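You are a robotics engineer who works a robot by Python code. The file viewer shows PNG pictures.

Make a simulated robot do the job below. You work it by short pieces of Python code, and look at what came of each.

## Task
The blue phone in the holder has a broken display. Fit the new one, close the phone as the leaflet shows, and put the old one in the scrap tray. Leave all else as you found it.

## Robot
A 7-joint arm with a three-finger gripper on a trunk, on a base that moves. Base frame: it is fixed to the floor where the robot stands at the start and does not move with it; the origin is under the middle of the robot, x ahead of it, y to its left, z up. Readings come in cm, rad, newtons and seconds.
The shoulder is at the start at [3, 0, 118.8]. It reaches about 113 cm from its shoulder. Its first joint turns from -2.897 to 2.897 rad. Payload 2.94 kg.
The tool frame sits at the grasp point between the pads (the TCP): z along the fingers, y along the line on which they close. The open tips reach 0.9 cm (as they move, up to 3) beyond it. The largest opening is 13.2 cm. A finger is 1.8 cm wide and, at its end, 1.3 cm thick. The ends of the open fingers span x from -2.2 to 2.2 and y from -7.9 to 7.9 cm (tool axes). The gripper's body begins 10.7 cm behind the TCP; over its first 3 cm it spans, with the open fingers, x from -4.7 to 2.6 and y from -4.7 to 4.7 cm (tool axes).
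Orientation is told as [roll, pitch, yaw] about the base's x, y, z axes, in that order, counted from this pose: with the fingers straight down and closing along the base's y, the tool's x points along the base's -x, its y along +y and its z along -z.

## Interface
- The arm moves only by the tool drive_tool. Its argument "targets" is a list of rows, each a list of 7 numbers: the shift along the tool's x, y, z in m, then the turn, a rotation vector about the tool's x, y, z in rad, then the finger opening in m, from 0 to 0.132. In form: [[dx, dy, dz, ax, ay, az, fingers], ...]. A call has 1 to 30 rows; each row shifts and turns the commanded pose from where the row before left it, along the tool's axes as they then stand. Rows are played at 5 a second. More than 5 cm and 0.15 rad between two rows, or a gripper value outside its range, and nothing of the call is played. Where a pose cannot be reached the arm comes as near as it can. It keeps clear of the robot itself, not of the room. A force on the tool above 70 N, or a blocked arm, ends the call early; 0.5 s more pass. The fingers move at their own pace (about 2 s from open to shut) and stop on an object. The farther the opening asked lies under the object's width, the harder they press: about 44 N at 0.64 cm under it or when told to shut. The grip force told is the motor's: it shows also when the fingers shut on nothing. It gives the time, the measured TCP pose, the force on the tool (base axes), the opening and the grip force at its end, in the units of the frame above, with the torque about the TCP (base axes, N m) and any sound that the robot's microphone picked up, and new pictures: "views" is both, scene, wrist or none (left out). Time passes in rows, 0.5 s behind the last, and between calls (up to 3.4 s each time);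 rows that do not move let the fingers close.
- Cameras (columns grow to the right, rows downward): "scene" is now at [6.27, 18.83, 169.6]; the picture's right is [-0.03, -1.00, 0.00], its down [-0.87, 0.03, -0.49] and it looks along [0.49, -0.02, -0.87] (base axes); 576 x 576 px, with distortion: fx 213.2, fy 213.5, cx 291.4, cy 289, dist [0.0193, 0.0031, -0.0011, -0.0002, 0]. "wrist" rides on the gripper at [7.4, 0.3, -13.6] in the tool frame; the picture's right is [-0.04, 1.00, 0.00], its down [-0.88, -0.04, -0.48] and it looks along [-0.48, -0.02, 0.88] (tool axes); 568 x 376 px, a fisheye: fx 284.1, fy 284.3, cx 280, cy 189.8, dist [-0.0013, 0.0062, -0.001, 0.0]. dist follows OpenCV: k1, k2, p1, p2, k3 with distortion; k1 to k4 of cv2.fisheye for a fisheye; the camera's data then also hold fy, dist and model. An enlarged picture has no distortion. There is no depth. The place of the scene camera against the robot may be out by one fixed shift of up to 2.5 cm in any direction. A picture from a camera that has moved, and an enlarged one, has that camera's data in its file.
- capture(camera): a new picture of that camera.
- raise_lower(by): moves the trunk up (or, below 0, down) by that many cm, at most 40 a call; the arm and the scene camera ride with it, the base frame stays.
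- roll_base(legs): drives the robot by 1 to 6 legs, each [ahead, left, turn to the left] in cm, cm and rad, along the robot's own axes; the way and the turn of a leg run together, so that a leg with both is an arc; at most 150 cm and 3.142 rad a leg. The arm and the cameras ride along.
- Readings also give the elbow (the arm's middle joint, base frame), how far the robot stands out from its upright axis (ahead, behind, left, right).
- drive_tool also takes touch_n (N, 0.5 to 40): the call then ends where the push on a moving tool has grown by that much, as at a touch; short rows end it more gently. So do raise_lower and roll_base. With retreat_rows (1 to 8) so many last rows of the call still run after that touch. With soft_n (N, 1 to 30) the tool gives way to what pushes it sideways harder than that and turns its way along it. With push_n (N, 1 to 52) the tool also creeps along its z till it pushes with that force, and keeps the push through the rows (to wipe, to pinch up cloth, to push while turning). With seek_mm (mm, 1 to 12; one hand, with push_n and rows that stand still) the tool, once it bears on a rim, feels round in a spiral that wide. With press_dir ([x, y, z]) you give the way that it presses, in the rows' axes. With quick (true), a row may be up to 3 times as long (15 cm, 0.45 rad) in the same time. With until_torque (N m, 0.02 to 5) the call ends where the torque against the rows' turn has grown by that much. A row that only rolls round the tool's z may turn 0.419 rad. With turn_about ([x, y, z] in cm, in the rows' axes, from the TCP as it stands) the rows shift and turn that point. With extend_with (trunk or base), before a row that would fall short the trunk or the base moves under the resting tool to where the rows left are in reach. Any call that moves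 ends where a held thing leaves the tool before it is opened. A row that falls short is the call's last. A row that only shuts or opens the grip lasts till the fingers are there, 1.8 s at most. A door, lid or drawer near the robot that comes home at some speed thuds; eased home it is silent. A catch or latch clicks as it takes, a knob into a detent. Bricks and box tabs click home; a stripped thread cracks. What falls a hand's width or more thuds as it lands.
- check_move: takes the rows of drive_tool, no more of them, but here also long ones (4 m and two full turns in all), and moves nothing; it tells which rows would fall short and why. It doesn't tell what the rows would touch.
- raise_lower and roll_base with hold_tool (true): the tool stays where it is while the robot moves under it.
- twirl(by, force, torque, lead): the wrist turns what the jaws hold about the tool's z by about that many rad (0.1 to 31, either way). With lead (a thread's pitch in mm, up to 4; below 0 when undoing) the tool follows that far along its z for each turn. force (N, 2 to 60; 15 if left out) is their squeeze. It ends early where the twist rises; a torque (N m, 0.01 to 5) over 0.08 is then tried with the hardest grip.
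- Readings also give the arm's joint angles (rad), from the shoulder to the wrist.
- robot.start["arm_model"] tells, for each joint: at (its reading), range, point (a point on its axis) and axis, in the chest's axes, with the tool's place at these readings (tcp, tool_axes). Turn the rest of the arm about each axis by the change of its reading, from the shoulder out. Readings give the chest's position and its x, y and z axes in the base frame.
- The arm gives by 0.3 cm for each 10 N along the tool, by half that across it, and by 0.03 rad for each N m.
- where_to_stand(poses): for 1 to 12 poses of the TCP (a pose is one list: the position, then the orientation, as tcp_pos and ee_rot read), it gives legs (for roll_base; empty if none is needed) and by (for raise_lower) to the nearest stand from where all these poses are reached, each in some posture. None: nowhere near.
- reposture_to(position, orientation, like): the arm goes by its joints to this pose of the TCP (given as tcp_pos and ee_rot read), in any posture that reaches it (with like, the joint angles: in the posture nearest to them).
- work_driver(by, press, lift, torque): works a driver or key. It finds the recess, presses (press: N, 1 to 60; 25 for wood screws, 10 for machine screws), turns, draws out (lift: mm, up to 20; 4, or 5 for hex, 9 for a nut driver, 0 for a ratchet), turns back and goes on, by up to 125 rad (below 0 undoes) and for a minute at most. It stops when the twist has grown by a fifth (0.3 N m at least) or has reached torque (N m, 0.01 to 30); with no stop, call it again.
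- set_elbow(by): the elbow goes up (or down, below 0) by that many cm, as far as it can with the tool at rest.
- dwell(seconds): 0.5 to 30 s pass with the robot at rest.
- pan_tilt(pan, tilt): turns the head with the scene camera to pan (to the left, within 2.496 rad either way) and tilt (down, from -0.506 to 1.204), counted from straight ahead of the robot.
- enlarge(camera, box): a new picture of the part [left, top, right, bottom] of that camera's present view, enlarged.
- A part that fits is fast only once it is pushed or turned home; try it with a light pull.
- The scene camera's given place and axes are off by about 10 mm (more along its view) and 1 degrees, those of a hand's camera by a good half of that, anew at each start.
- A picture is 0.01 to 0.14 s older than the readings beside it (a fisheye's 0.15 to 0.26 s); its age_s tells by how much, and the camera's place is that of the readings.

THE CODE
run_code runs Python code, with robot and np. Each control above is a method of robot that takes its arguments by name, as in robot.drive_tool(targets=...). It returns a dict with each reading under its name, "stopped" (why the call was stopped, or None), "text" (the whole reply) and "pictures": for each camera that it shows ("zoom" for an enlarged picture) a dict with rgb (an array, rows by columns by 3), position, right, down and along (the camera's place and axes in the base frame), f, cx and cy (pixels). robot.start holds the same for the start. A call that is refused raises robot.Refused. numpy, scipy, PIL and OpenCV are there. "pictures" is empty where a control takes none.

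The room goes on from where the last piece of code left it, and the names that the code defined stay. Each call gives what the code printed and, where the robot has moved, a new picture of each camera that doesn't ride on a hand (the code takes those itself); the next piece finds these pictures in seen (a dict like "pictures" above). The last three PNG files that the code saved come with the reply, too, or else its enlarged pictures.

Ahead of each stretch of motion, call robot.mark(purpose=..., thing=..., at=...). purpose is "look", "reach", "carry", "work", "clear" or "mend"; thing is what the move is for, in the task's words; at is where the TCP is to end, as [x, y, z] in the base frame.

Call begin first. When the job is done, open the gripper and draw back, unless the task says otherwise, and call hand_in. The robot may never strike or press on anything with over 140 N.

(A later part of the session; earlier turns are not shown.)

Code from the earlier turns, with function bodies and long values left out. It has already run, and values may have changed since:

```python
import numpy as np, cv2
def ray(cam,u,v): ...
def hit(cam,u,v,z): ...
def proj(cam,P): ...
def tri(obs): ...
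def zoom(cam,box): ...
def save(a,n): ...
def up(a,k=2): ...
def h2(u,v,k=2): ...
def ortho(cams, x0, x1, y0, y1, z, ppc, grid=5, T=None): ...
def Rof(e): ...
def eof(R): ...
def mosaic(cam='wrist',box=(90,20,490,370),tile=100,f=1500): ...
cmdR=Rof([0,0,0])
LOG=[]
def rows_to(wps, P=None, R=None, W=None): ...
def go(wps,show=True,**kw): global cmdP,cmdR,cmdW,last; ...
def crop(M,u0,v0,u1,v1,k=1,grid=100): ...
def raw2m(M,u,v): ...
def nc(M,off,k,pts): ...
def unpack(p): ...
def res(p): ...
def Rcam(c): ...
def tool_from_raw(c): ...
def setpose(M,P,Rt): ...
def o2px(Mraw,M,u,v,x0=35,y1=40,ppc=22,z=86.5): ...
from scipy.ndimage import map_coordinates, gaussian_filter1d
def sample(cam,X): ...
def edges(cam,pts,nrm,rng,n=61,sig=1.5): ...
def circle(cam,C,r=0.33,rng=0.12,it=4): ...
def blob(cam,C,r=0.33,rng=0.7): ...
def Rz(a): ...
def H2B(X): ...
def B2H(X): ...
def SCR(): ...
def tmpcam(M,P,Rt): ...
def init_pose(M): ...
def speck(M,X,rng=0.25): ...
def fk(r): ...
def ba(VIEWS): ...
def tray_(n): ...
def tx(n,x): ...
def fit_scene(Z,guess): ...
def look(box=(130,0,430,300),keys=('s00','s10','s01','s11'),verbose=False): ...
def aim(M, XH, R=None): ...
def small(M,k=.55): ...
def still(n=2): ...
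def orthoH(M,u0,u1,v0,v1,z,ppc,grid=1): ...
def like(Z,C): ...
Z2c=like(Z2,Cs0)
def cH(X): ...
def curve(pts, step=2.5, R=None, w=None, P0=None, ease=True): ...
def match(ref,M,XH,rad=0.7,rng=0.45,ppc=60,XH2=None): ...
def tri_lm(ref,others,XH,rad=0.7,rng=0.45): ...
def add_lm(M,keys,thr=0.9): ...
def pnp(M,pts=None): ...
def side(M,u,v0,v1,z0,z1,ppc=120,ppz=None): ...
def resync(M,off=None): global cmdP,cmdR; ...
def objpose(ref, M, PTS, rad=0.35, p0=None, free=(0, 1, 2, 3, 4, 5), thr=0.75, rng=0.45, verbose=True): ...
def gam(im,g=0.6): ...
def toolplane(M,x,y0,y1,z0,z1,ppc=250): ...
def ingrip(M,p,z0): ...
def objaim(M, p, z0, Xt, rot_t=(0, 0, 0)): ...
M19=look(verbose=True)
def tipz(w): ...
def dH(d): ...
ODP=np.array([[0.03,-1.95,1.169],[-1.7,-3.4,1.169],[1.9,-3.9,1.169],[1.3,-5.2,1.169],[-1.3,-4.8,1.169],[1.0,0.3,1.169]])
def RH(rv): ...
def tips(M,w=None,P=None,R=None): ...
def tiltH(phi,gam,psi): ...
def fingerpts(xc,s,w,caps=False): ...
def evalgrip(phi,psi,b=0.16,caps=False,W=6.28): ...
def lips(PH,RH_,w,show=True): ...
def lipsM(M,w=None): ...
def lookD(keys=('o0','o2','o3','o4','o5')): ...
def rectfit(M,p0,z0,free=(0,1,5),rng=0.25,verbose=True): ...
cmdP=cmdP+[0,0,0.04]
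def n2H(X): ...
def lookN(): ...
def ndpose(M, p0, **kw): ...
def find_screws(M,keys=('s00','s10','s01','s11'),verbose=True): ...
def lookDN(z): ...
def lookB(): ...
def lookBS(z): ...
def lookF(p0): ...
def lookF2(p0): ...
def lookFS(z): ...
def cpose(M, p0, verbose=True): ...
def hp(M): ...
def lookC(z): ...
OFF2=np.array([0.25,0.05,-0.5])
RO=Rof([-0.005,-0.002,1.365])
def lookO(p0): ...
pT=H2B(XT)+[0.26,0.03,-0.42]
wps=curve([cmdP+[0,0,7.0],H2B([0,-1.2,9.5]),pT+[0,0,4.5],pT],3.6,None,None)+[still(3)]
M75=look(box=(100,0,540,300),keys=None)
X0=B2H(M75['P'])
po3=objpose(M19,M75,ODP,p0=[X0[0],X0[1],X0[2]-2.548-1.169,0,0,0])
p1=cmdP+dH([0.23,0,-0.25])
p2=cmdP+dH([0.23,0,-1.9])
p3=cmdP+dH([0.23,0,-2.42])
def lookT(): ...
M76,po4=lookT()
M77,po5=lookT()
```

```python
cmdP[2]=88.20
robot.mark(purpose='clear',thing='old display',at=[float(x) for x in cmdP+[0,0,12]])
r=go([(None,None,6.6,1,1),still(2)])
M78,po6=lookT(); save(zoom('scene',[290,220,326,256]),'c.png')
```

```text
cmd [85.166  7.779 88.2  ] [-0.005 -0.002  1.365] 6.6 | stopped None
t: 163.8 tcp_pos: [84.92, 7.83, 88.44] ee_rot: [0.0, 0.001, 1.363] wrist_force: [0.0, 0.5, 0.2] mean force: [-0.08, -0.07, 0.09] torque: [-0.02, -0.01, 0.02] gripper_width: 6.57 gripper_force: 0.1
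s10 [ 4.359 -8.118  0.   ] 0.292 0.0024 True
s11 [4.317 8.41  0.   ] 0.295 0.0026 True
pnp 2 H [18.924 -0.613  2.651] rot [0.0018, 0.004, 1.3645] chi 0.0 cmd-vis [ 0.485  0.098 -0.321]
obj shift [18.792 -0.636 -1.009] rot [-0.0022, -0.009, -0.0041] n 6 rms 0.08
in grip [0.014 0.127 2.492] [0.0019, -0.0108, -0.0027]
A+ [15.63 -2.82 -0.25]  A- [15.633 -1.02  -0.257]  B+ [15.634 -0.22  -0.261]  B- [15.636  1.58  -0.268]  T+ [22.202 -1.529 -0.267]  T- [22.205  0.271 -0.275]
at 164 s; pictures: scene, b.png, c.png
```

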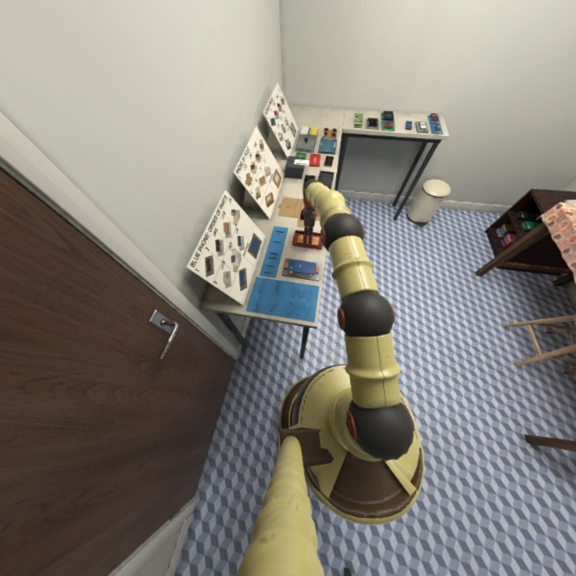

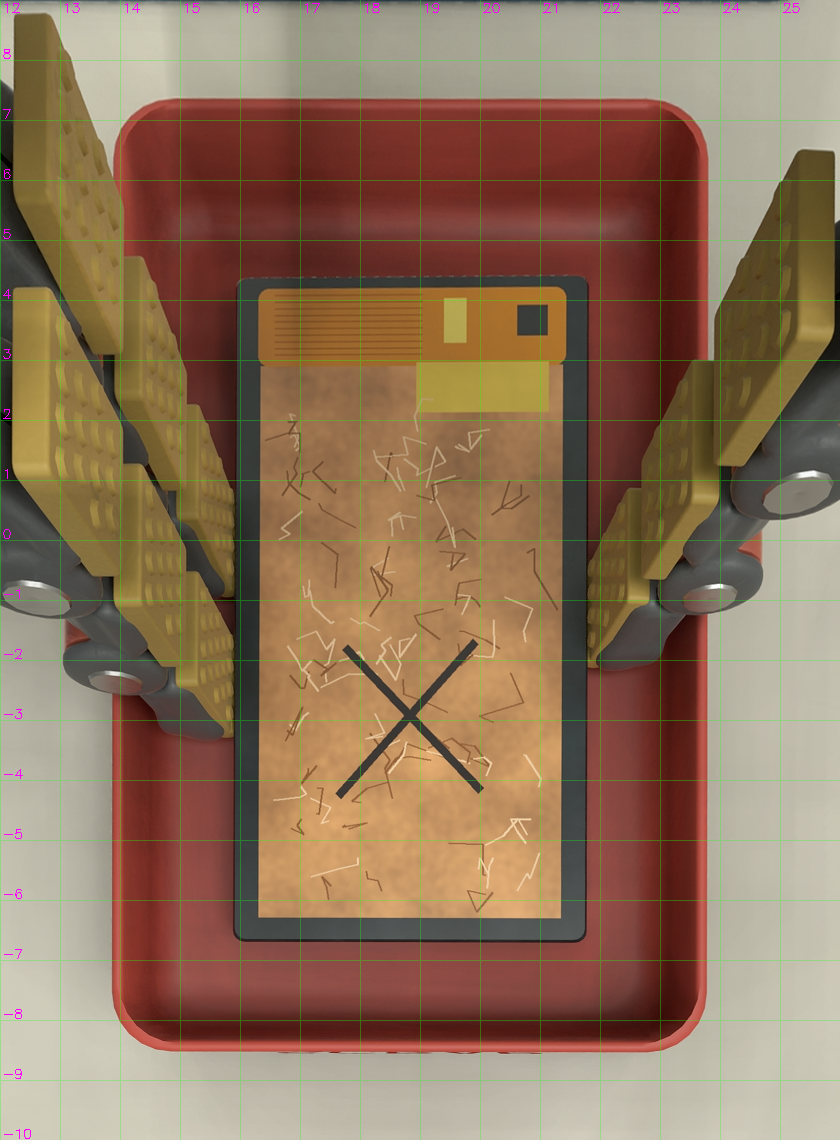

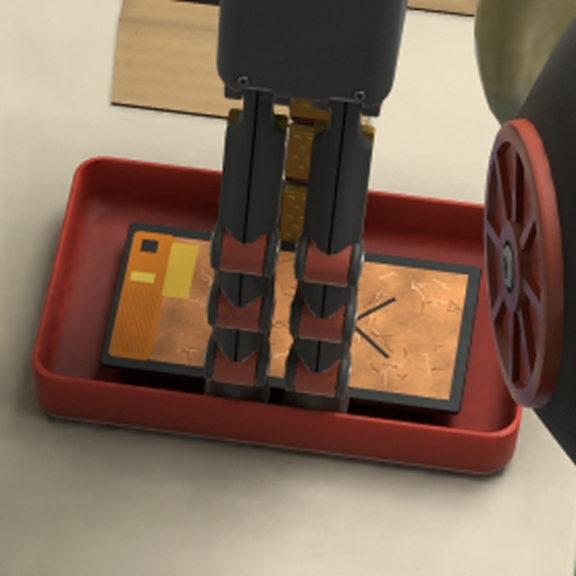

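```python
M79,po7=lookT()
a=np.hstack([toolplane(M_,0.9,-6.2,-2.7,-1.6,3.6,110) for M_ in (M75,M77,M79)]); b=np.hstack([toolplane(M_,2.2,2.7,6.2,-1.6,3.6,110) for M_ in (M75,M77,M79)])
save(np.vstack([a,b]),'a.png'); save(zoom('scene',[300,232,316,248]),'b.png'); save(small(M79,.45),'c.png')
```

```text
s10 [ 4.359 -8.118  0.   ] 0.292 0.0025 True
s11 [4.317 8.41  0.   ] 0.295 0.0025 True
pnp 2 H [18.924 -0.613  2.651] rot [0.0018, 0.004, 1.3645] chi 0.0 cmd-vis [ 0.485  0.098 -0.321]
obj shift [18.793 -0.636 -1.009] rot [-0.0021, -0.009, -0.0041] n 6 rms 0.08
in grip [0.014 0.127 2.491] [0.0019, -0.0108, -0.0027]
A+ [15.631 -2.82  -0.25 ]  A- [15.633 -1.02  -0.257]  B+ [15.634 -0.22  -0.261]  B- [15.637  1.58  -0.268]  T+ [22.202 -1.529 -0.267]  T- [22.205  0.271 -0.275]
at 164 s; pictures: a.png, b.png
```

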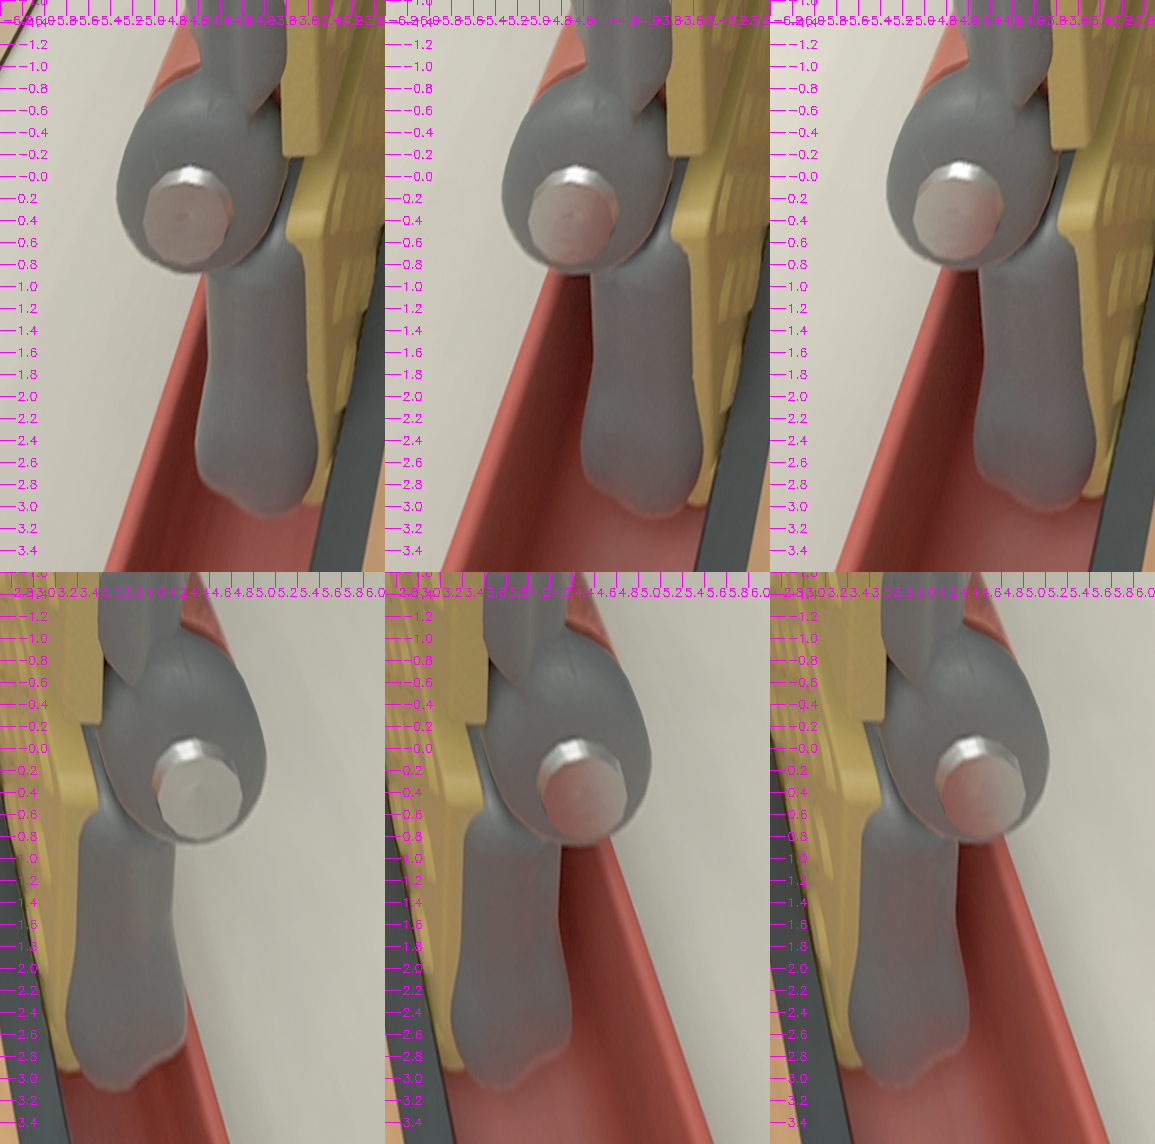

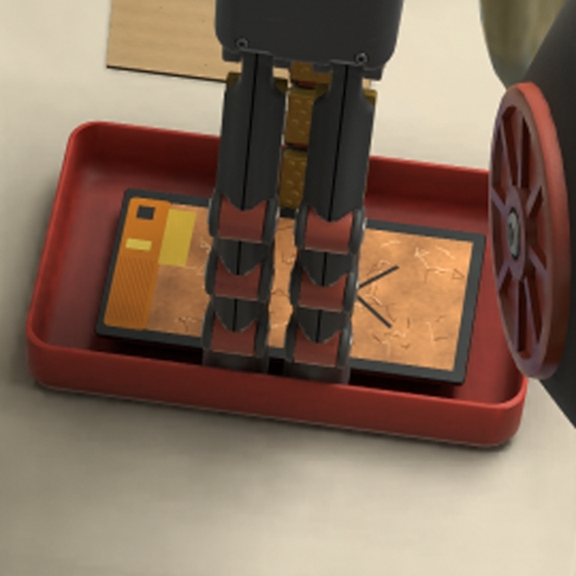

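```python
p=cmdP+dH([-0.05,0,0.65])
robot.mark(purpose='mend',thing='old display',at=[float(x) for x in p])
r=go([(None,None,5.9,1,1),still(1),(p,None,None,.25),still(3)])
M80,po8=lookT(); save(zoom('scene',[290,220,326,256]),'c.png')
```

```text
cmd [85.117  7.789 88.85 ] [-0.005 -0.002  1.365] 5.9 | stopped None
t: 166.1 tcp_pos: [84.9, 7.64, 89.09] ee_rot: [0.002, -0.001, 1.363] wrist_force: [-1.0, 0.5, -1.5] mean force: [-0.21, -0.01, -0.81] torque: [0.01, -0.01, 0.02] gripper_width: 6.37 gripper_force: 25.0
s10 [ 4.374 -8.107  0.   ] 0.292 0.0038 True
s11 [4.325 8.427 0.   ] 0.295 0.0016 True
pnp 2 H [18.858 -0.625  3.296] rot [0.0038, 0.0027, 1.3647] chi 0.0 cmd-vis [ 0.503  0.108 -0.317]
obj shift [18.822 -0.646 -0.417] rot [-0.0007, 0.0016, -0.004] n 6 rms 0.07
in grip [0.014 0.027 2.545] [0.002, -0.0022, -0.0028]
A+ [15.659 -2.83   0.377]  A- [15.661 -1.03   0.372]  B+ [15.662 -0.23   0.37 ]  B- [15.665  1.57   0.365]  T+ [22.031 -1.538  0.349]  T- [22.033  0.262  0.344]
at 166 s; pictures: scene, b.png, c.png
```

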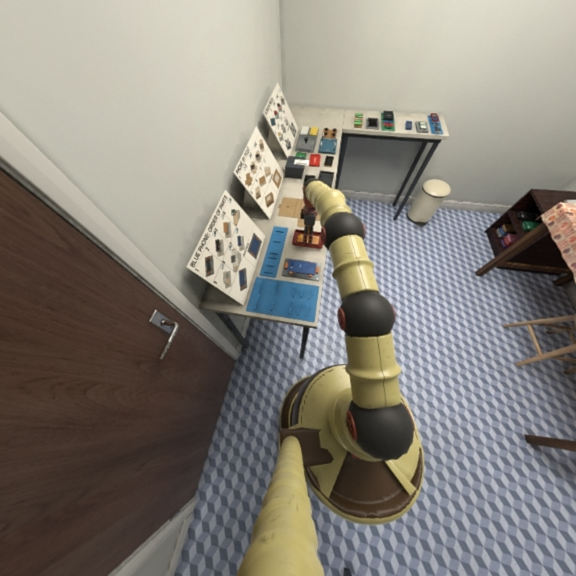

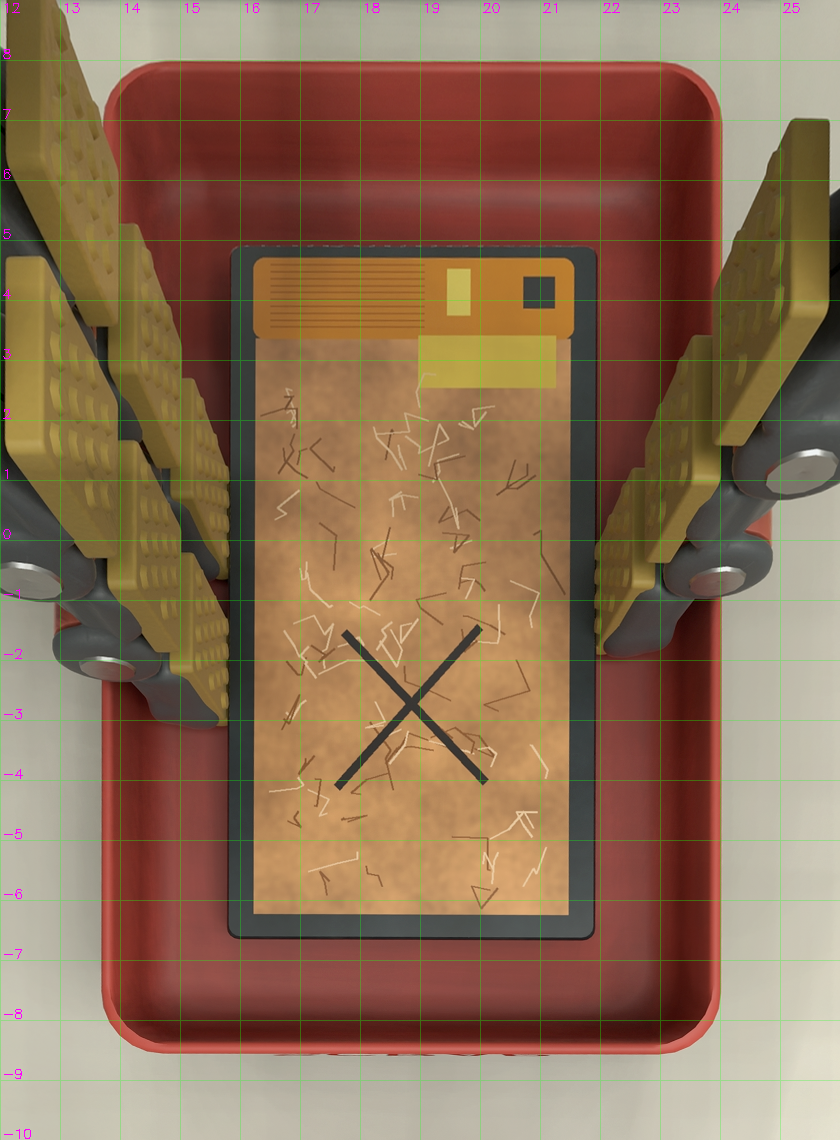

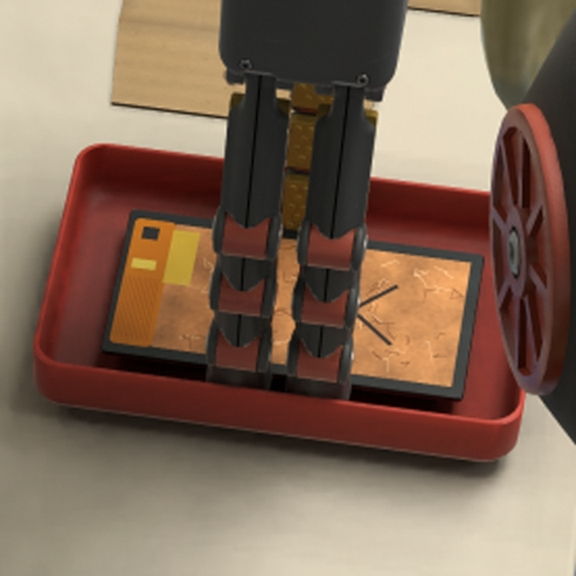

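```python
p=cmdP+[0,0,-0.5]
robot.mark(purpose='mend',thing='scrap tray',at=[float(x) for x in p])
r=go([(p,None,None,.2),still(1),(None,None,5.5,1,1),still(4)])
M81,po9=lookT(); save(zoom('scene',[290,220,326,256]),'c.png')
def rim(M):
    v=np.arange(6.5,9,.005); g=np.mean([sample(M,H2B(np.stack([u+0*v,v,1.2+0*v],-1)[None]))[0,:,1] for u in np.arange(17,21,.2)],0); k=np.argmax(np.gradient(gaussian_filter1d(g,3))); return round(v[k],3)
print([rim(M_) for M_ in (M75,M76,M77,M78,M80,M81)])
```

```text
cmd [85.117  7.789 88.35 ] [-0.005 -0.002  1.365] 5.5 | stopped None
t: 168.0 tcp_pos: [84.77, 7.7, 88.55] ee_rot: [0.002, 0.0, 1.366] wrist_force: [-0.7, -0.8, -1.2] mean force: [0.08, -0.09, -0.7] torque: [0.02, -0.01, 0.01] gripper_width: 6.37 gripper_force: 42.1
s10 [ 4.335 -8.111  0.   ] 0.291 0.0021 True
s11 [4.259 8.473 0.   ] 0.296 0.0022 True
pnp 2 H [18.873 -0.633  2.757] rot [0.0039, 0.0039, 1.3648] chi 0.0 cmd-vis [ 0.49   0.118 -0.278]
obj shift [18.838 -0.657 -0.96 ] rot [-0.0019, 0.0019, -0.0039] n 6 rms 0.07
in grip [0.014 0.025 2.548] [0.002, -0.002, -0.0028]
A+ [15.674 -2.841 -0.159]  A- [15.676 -1.041 -0.166]  B+ [15.677 -0.241 -0.169]  B- [15.679  1.559 -0.176]  T+ [22.045 -1.548 -0.189]  T- [22.048  0.252 -0.196]  
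[np.float64(7.435), np.float64(7.395), np.float64(7.395), np.float64(7.36), np.float64(7.985), np.float64(7.385)]
at 168 s; pictures: scene, b.png, c.png
```

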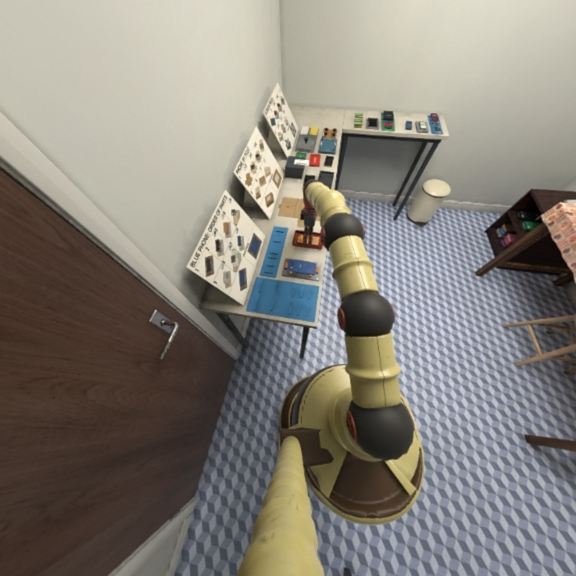

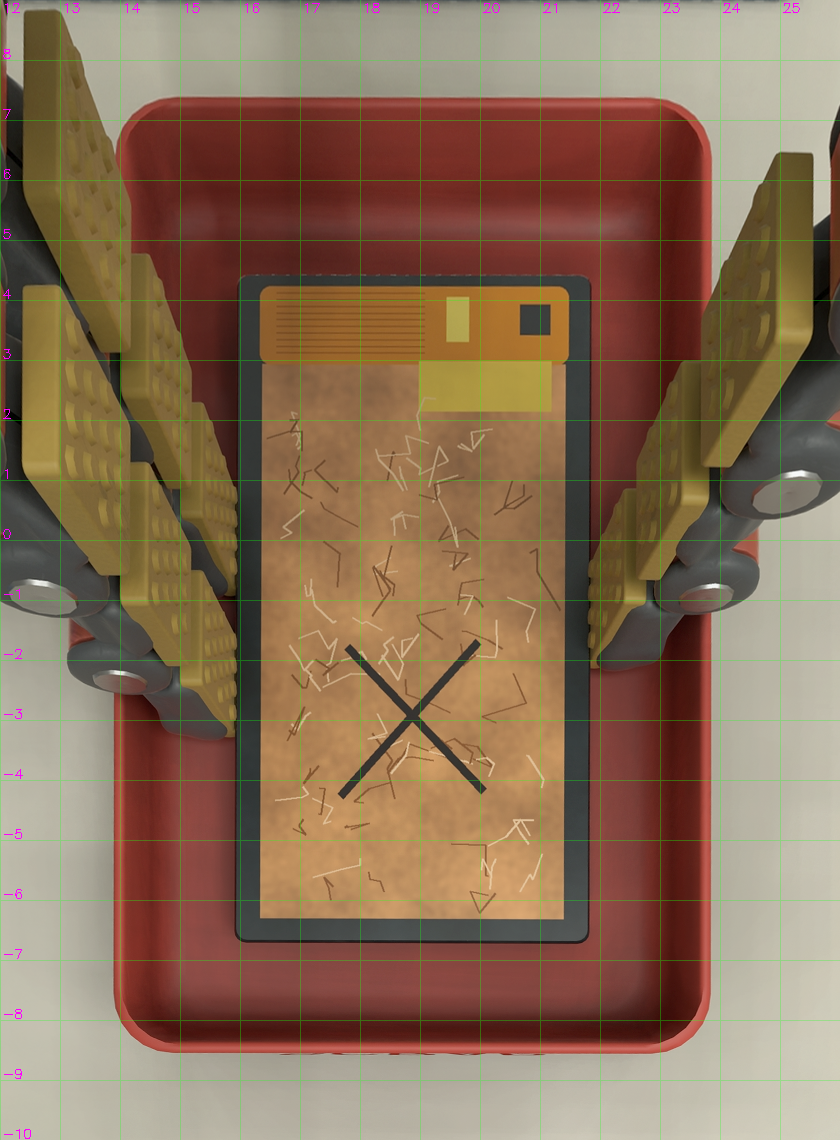

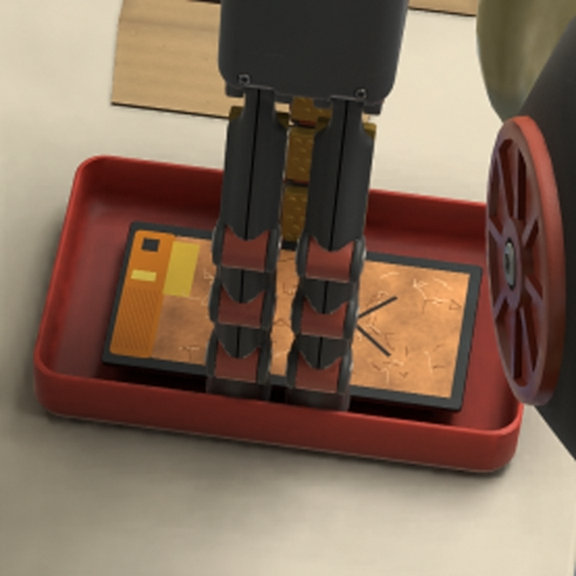

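```python
def trayedges(M):
    # rim edges in the tool frame, on the plane 1.45 past the TCP
    out=[]
    def e(P):
        g=sample(M,P@M['R'].T+M['P'])[...,1].astype('f8').mean(0); d=np.abs(np.gradient(gaussian_filter1d(g,4))); return np.argmax(d)
    s=np.arange(-1,1,.002)
    for x0 in (-8.0,7.9):
        Y,X=np.meshgrid(np.arange(-3.5,-2.5,.05),x0+s,indexing='ij'); out.append(x0+s[e(np.stack([X,Y,1.45+0*X],-1))])
    for x0 in (5.5,-6.3):
        w=[]
        for y0 in (-4.95,4.95):
            X,Y=np.meshgrid(x0+np.arange(-.2,.2,.02),y0+s*.4,indexing='ij'); w.append(y0+.4*s[e(np.stack([X,Y,1.45+0*X],-1))])
        out+=w
    return np.round(out,3)
for n_,M_ in dict(M76=M76,M77=M77,M78=M78,M80=M80,M81=M81).items(): print(n_,trayedges(M_),B2H(M_['P']))
a=np.hstack([toolplane(M_,0.9,-6.2,-2.7,-1.6,3.6,110) for M_ in (M77,M80,M81)]); b=np.hstack([toolplane(M_,2.2,2.7,6.2,-1.6,3.6,110) for M_ in (M77,M80,M81)])
save(np.vstack([a,b]),'a.png')
```

```text
M76 [-7.878  7.898 -4.91   4.912 -4.924  4.711] [18.903 -0.582  2.767]
M77 [-7.972  7.906 -4.932  4.956 -4.947  4.71 ] [18.925 -0.568  2.669]
M78 [-8.022  7.906 -4.858  5.044 -4.88   4.884] [18.924 -0.613  2.651]
M80 [-7.962  7.906 -4.94   4.931 -4.956  4.7  ] [18.858 -0.625  3.296]
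M81 [-7.954  7.906 -4.941  4.925 -4.959  4.672] [18.873 -0.633  2.757]
at 168 s; pictures: a.png
```

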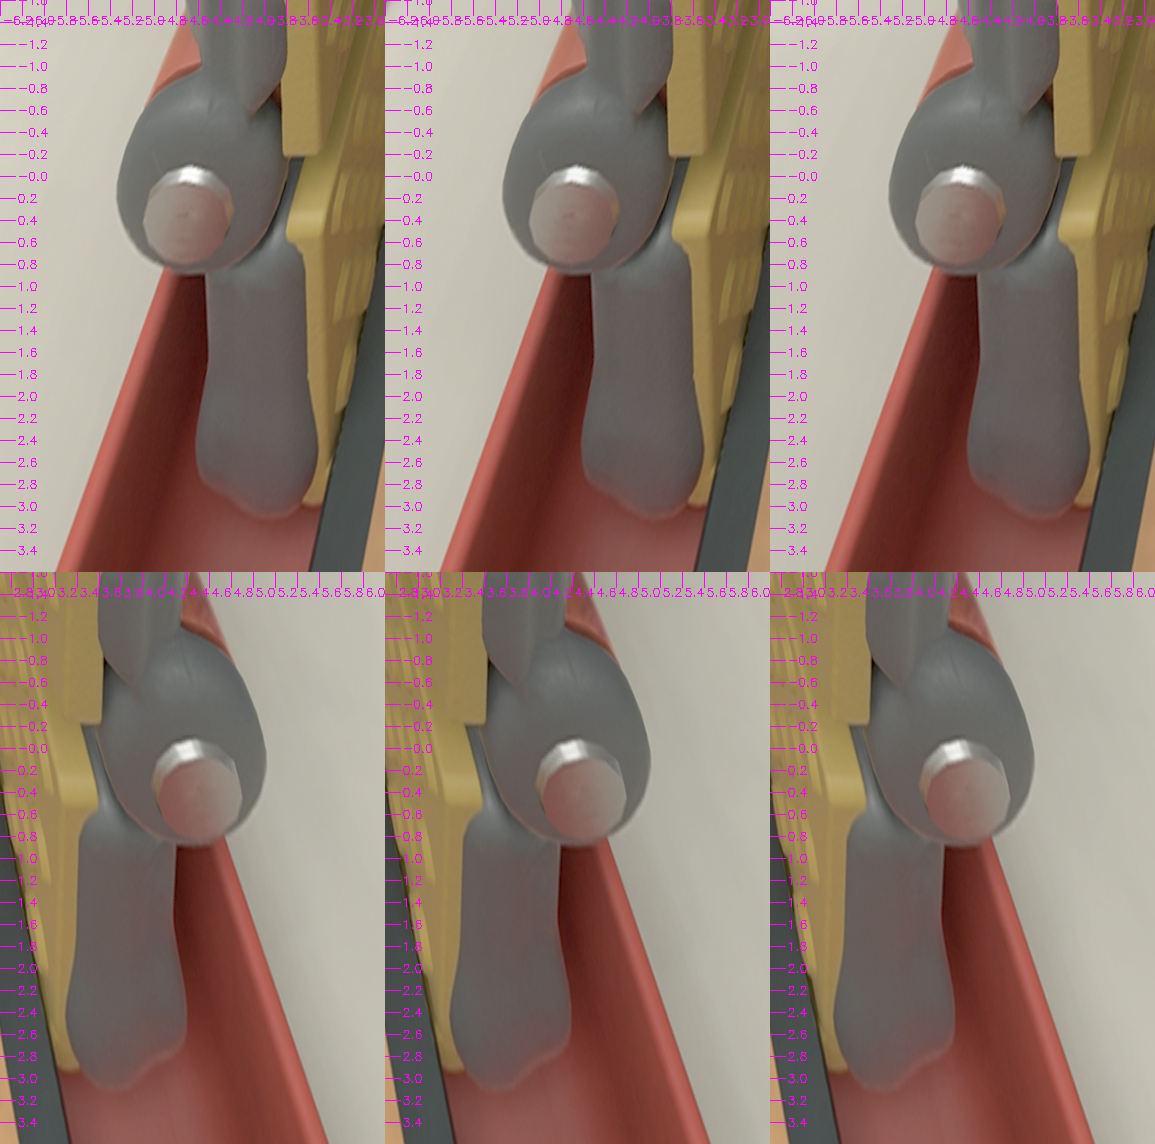

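```python
def arc(M,pivH,th,n):
    piv=H2B(pivH)+M['cmdP']-M['P']; return [(piv+RH([th*k/n,0,0])@(cmdP-piv),RH([th*k/n,0,0])@cmdR,None,5) for k in range(1,n+1)]
X0=B2H(M81['P']); wps=arc(M81,[X0[0],X0[1]-3.0,1.25],0.18,6)+[still(3)]
ck=robot.check_move(targets=rows_to(wps)[0]); print(ck['text'])
if 'every row' in ck['text']:
    robot.mark(purpose='mend',thing='scrap tray',at=[float(x) for x in wps[-2][0]])
    r=go(wps,touch_n=8)
    M82=look(box=(100,0,568,330),keys=None); setpose(M82,M82['cmdP']-(M81['cmdP']-M81['P']),M82['R'])
    find_screws(M82,('s10','s11'),True); pnp(M82); tips(M82); print(rim(M82))
    save(gam(orthoH(M82,12,26,-10,9,1.2,60,1),.8),'b.png'); save(zoom('scene',[290,220,326,256]),'c.png')
```

```text
every row is in reach
cmd [85.052  7.477 88.863] [-0.005 -0.182  1.365] 5.5 | stopped None
t: 170.0 tcp_pos: [84.76, 7.3, 89.07] ee_rot: [-0.002, -0.178, 1.365] wrist_force: [0.4, -0.3, -0.4] mean force: [-0.12, 0.2, -0.25] torque: [-0.03, -0.01, -0.01] gripper_width: 6.37 gripper_force: 42.6
s10 [ 4.427 -8.222  0.   ] 0.292 0.0029 True
s11 [4.367 8.295 0.   ] 0.296 0.002 True
pnp 2 H [18.876 -0.986  3.301] rot [-0.0009, -0.1748, 1.3653] chi 0.0 cmd-vis [ 0.494  0.152 -0.309]
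A+ [15.693 -2.639  0.023]  A- [15.694 -0.866  0.336]  B+ [15.694 -0.079  0.475]  B- [15.695  1.694  0.788]  T+ [22.063 -1.364  0.254]  T- [22.065  0.409  0.567]  
7.39
at 170 s; pictures: scene, b.png, c.png
```

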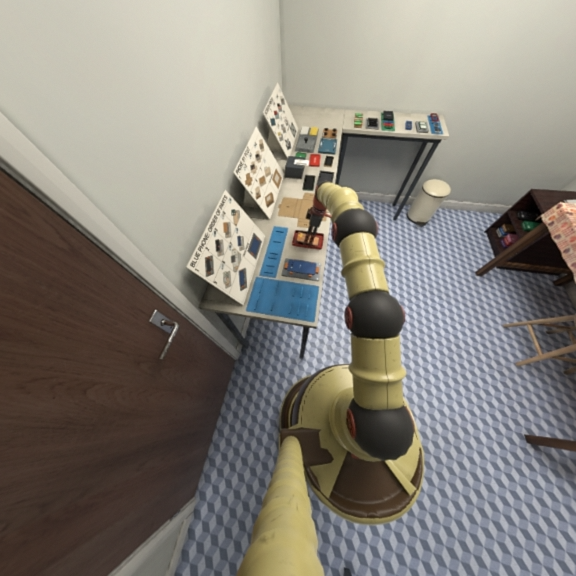

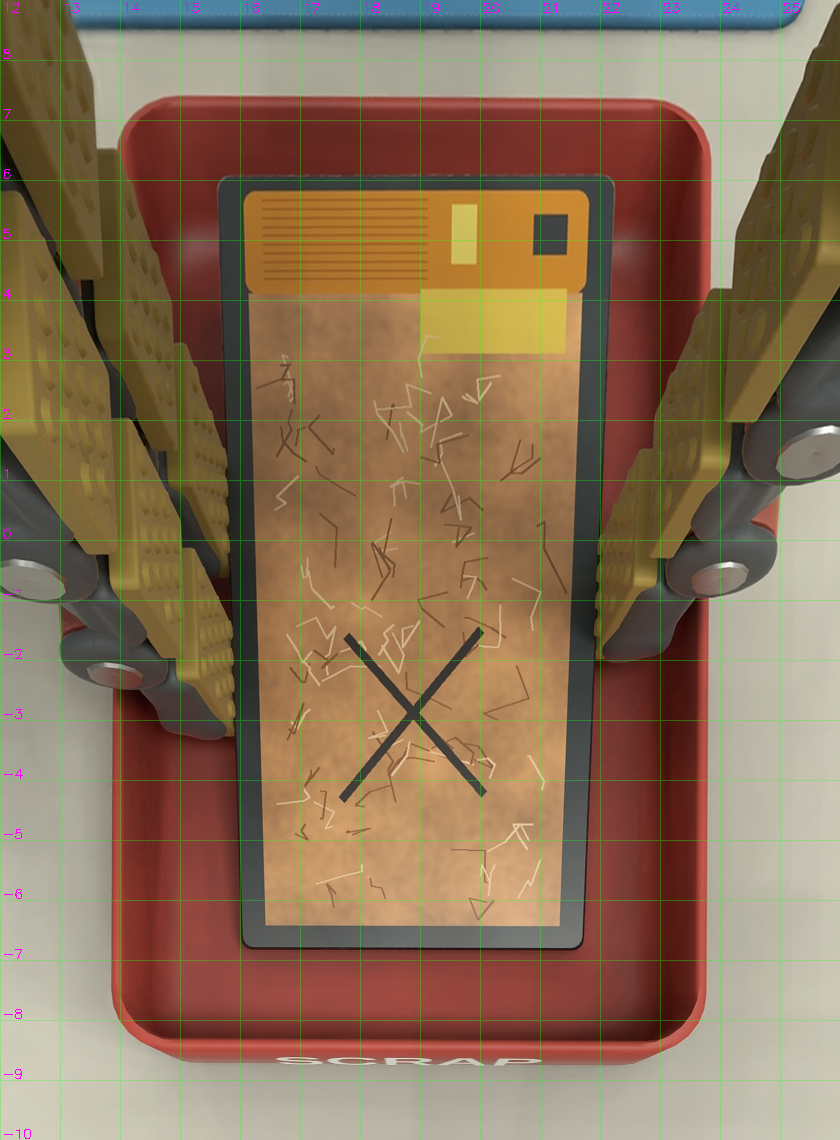

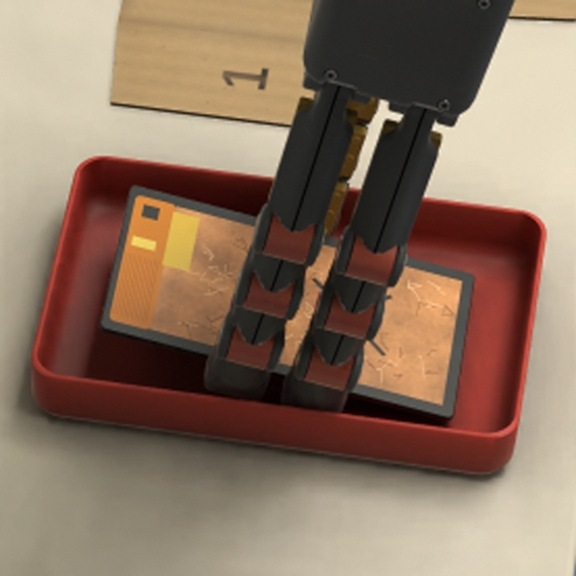

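```python
wps=arc(M82,[18.87,-5.3,0.0],0.06,2)
robot.mark(purpose='carry',thing='old display',at=[float(x) for x in wps[-1][0]])
r=go(wps+[(None,None,6.55,1,1),still(3)])
def lookT2():
    M=look(box=(100,0,568,330),keys=None); setpose(M,M['cmdP']-(M82['cmdP']-M82['P']),M['R'])
    find_screws(M,('s10','s11'),True); pnp(M); tips(M); print(rim(M))
    save(gam(orthoH(M,12,26,-10,9,1.2,60,1),.8),'b.png'); save(zoom('scene',[290,220,326,256]),'c.png'); return M
M83=lookT2()
try: po10=objpose(M19,M83,ODP,p0=[18.85,-0.7,-1.7,0,0,0],rng=0.8)
except Exception as e: print(e)
```

```text
cmd [85.01   7.276 89.115] [-0.005 -0.242  1.365] 6.55 | stopped None
t: 171.3 tcp_pos: [84.71, 7.13, 89.43] ee_rot: [-0.005, -0.239, 1.363] wrist_force: [-0.4, 0.4, -0.2] mean force: [-0.2, 0.11, 0.31] torque: [-0.01, 0.02, 0.01] gripper_width: 6.51 gripper_force: 0.0
s10 [ 4.353 -8.224  0.   ] 0.292 0.0029 True
s11 [4.333 8.304 0.   ] 0.296 0.0032 True
pnp 2 H [18.916 -1.205  3.559] rot [-0.0023, -0.2371, 1.3649] chi 0.0 cmd-vis [ 0.458  0.174 -0.314]
A+ [15.666 -2.652  0.195]  A- [15.668 -0.903  0.617]  B+ [15.668 -0.125  0.805]  B- [15.67   1.625  1.228]  T+ [22.177 -1.399  0.515]  T- [22.179  0.351  0.937]  
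7.345
obj shift [18.717 -0.497 -1.537] rot [0.0023, 0.002, -0.0112] n 6 rms 0.06
at 171 s; pictures: scene, b.png, c.png
```

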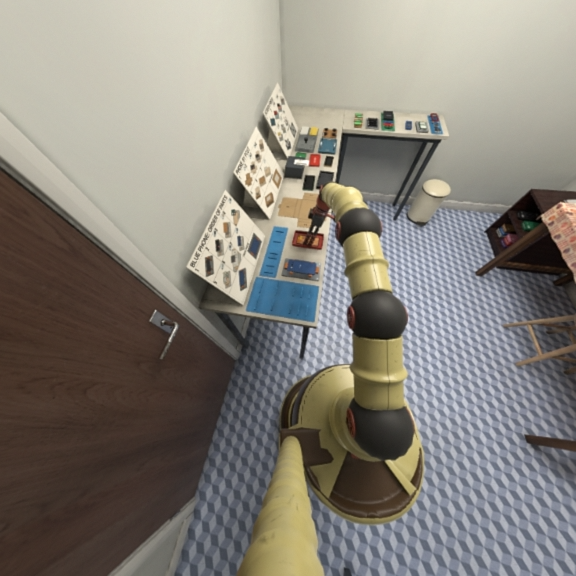

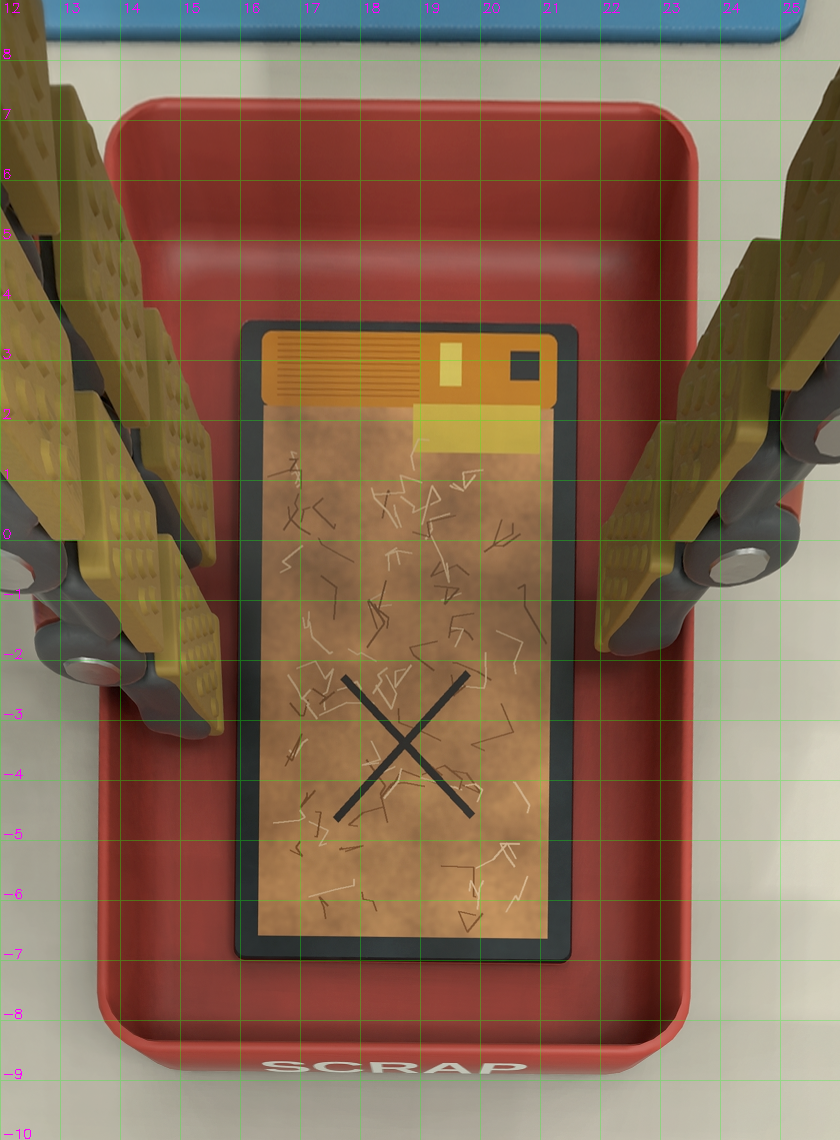

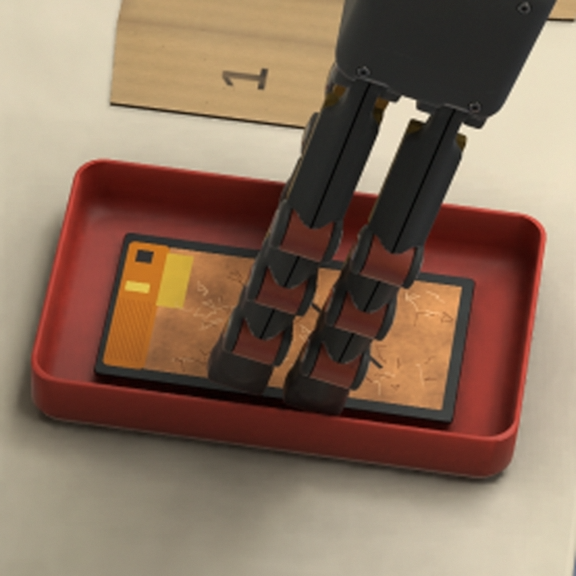

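```python
P0=cmdP.copy(); p1=P0+dH([-0.1,-0.4,2.6]); pE=P0+dH([-6,-9,15])
robot.mark(purpose='clear',thing='old display',at=[float(x) for x in pE])
w1=[(None,None,5.4,1,1),still(1),(P0+dH([-0.1,-0.1,0.7]),None,None,.4),(p1,None,None,1.0)]
w2=curve([p1+[0,0,6],pE],3.0,RO,9.0,P0=p1)
ck=robot.check_move(targets=rows_to(w1+w2)[0]); print(ck['text'])
r=go(w1+w2+[still(2)])
M84=look(box=(60,0,520,376)); 
pcE=cpose(M84,[0,0,0,0,0,0])
save(small(M84,.45),'a.png'); save(zoom('scene',[240,215,345,320]),'b.png'); save(zoom('scene',[284,248,324,288]),'c.png')
```

```text
every row is in reach
cmd [ 77.305  -0.315 104.115] [-0.005 -0.002  1.365] 9.0 | stopped None
t: 175.4 tcp_pos: [77.07, -0.49, 104.39] ee_rot: [0.003, -0.004, 1.359] wrist_force: [0.3, 0.3, -0.6] mean force: [-0.21, -0.39, -0.01] torque: [-0.03, -0.03, 0.01] gripper_width: 9.03 gripper_force: 0.1
pnp 3 H [ 12.79  -10.223  18.621] rot [0.0001, -0.0023, 1.3639] chi 0.11 cmd-vis [ 0.585  0.166 -0.376]
pnp 3 H [ 12.794 -10.222  18.62 ] rot [0.0003, -0.0023, 1.3639] chi 0.1 cmd-vis [ 0.58   0.166 -0.375]
Traceback (most recent call last):
  File "code94", line 7, in cpose
    c0=np.array([0,0,HC]); p=objpose(M2,M,CP,rad=0.3,p0=p0,thr=0.6,verbose=False)
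                             ~~~~~~~^^^^^^^^^^^^^^^^^^^^^^^^^^^^^^^^^^^^^^^^^^^^^
  File "code34", line 26, in objpose
    s=least_squares(f,p[fr],loss='soft_l1',f_scale=0.4); p[fr]=s.x
  File "code34", line 25, in f
    def f(q): pp=p.copy(); pp[fr]=q; return (proj(M,H2B(T(pp,A)))-B).ravel()
                                                        ~^^^^^^
  File "code34", line 13, in T
    def T(p,X): return Rot.from_rotvec(p[3:]).apply((X-c0).reshape(-1,3)).reshape(X.shape)+c0+p[:3]
                                                     ~^~~
ValueError: operands could not be broadcast together with shapes (0,) (3,)
at 175 s; pictures: scene, 1953_zoom.png, 1954_zoom.png, 1955_zoom.png
```

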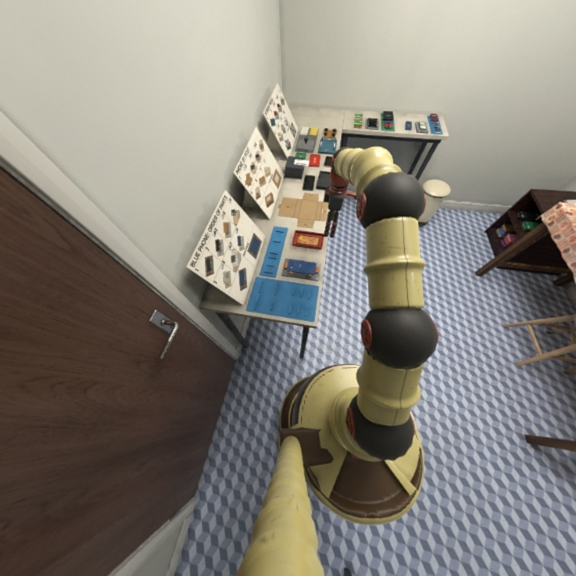

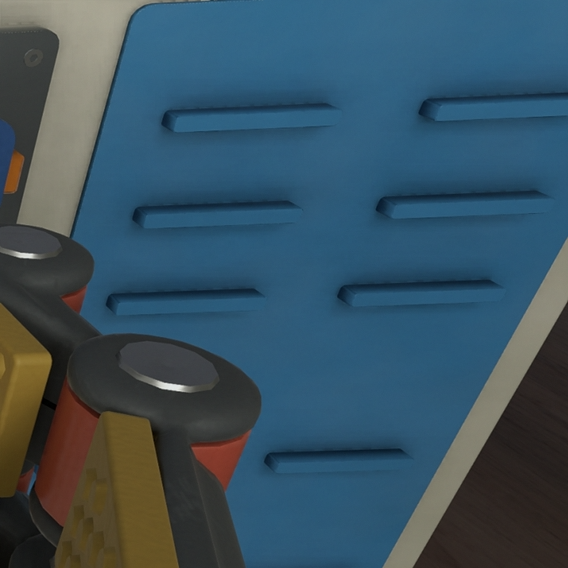

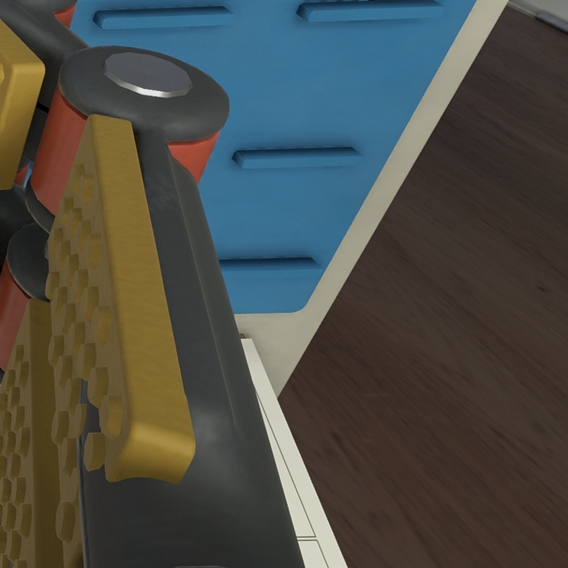

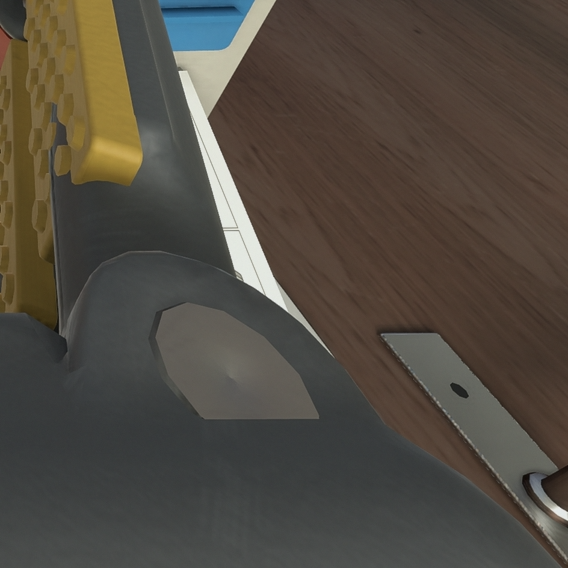

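```python
save(gam(orthoH(M84,-8,28,-12,12,1.2,36,1),.8),'a.png')
Ze=zoom('scene',[245,214,347,316]); save(np.hstack([Z2c['rgb'],Ze['rgb']]),'b.png')
save(np.hstack([zoom('scene',[281,248,321,288])['rgb'],zoom('scene',[289,221,327,259])['rgb']]),'c.png')
print([(r_['t'],r_.get('heard')) for _,_,_,r_ in LOG if r_.get('heard')])
```

```text
[(8.6, 'pop'), (27.1, 'pop'), (129.4, 'snap'), (145.8, 'snap')]
at 175 s; pictures: a.png, b.png, c.png
```

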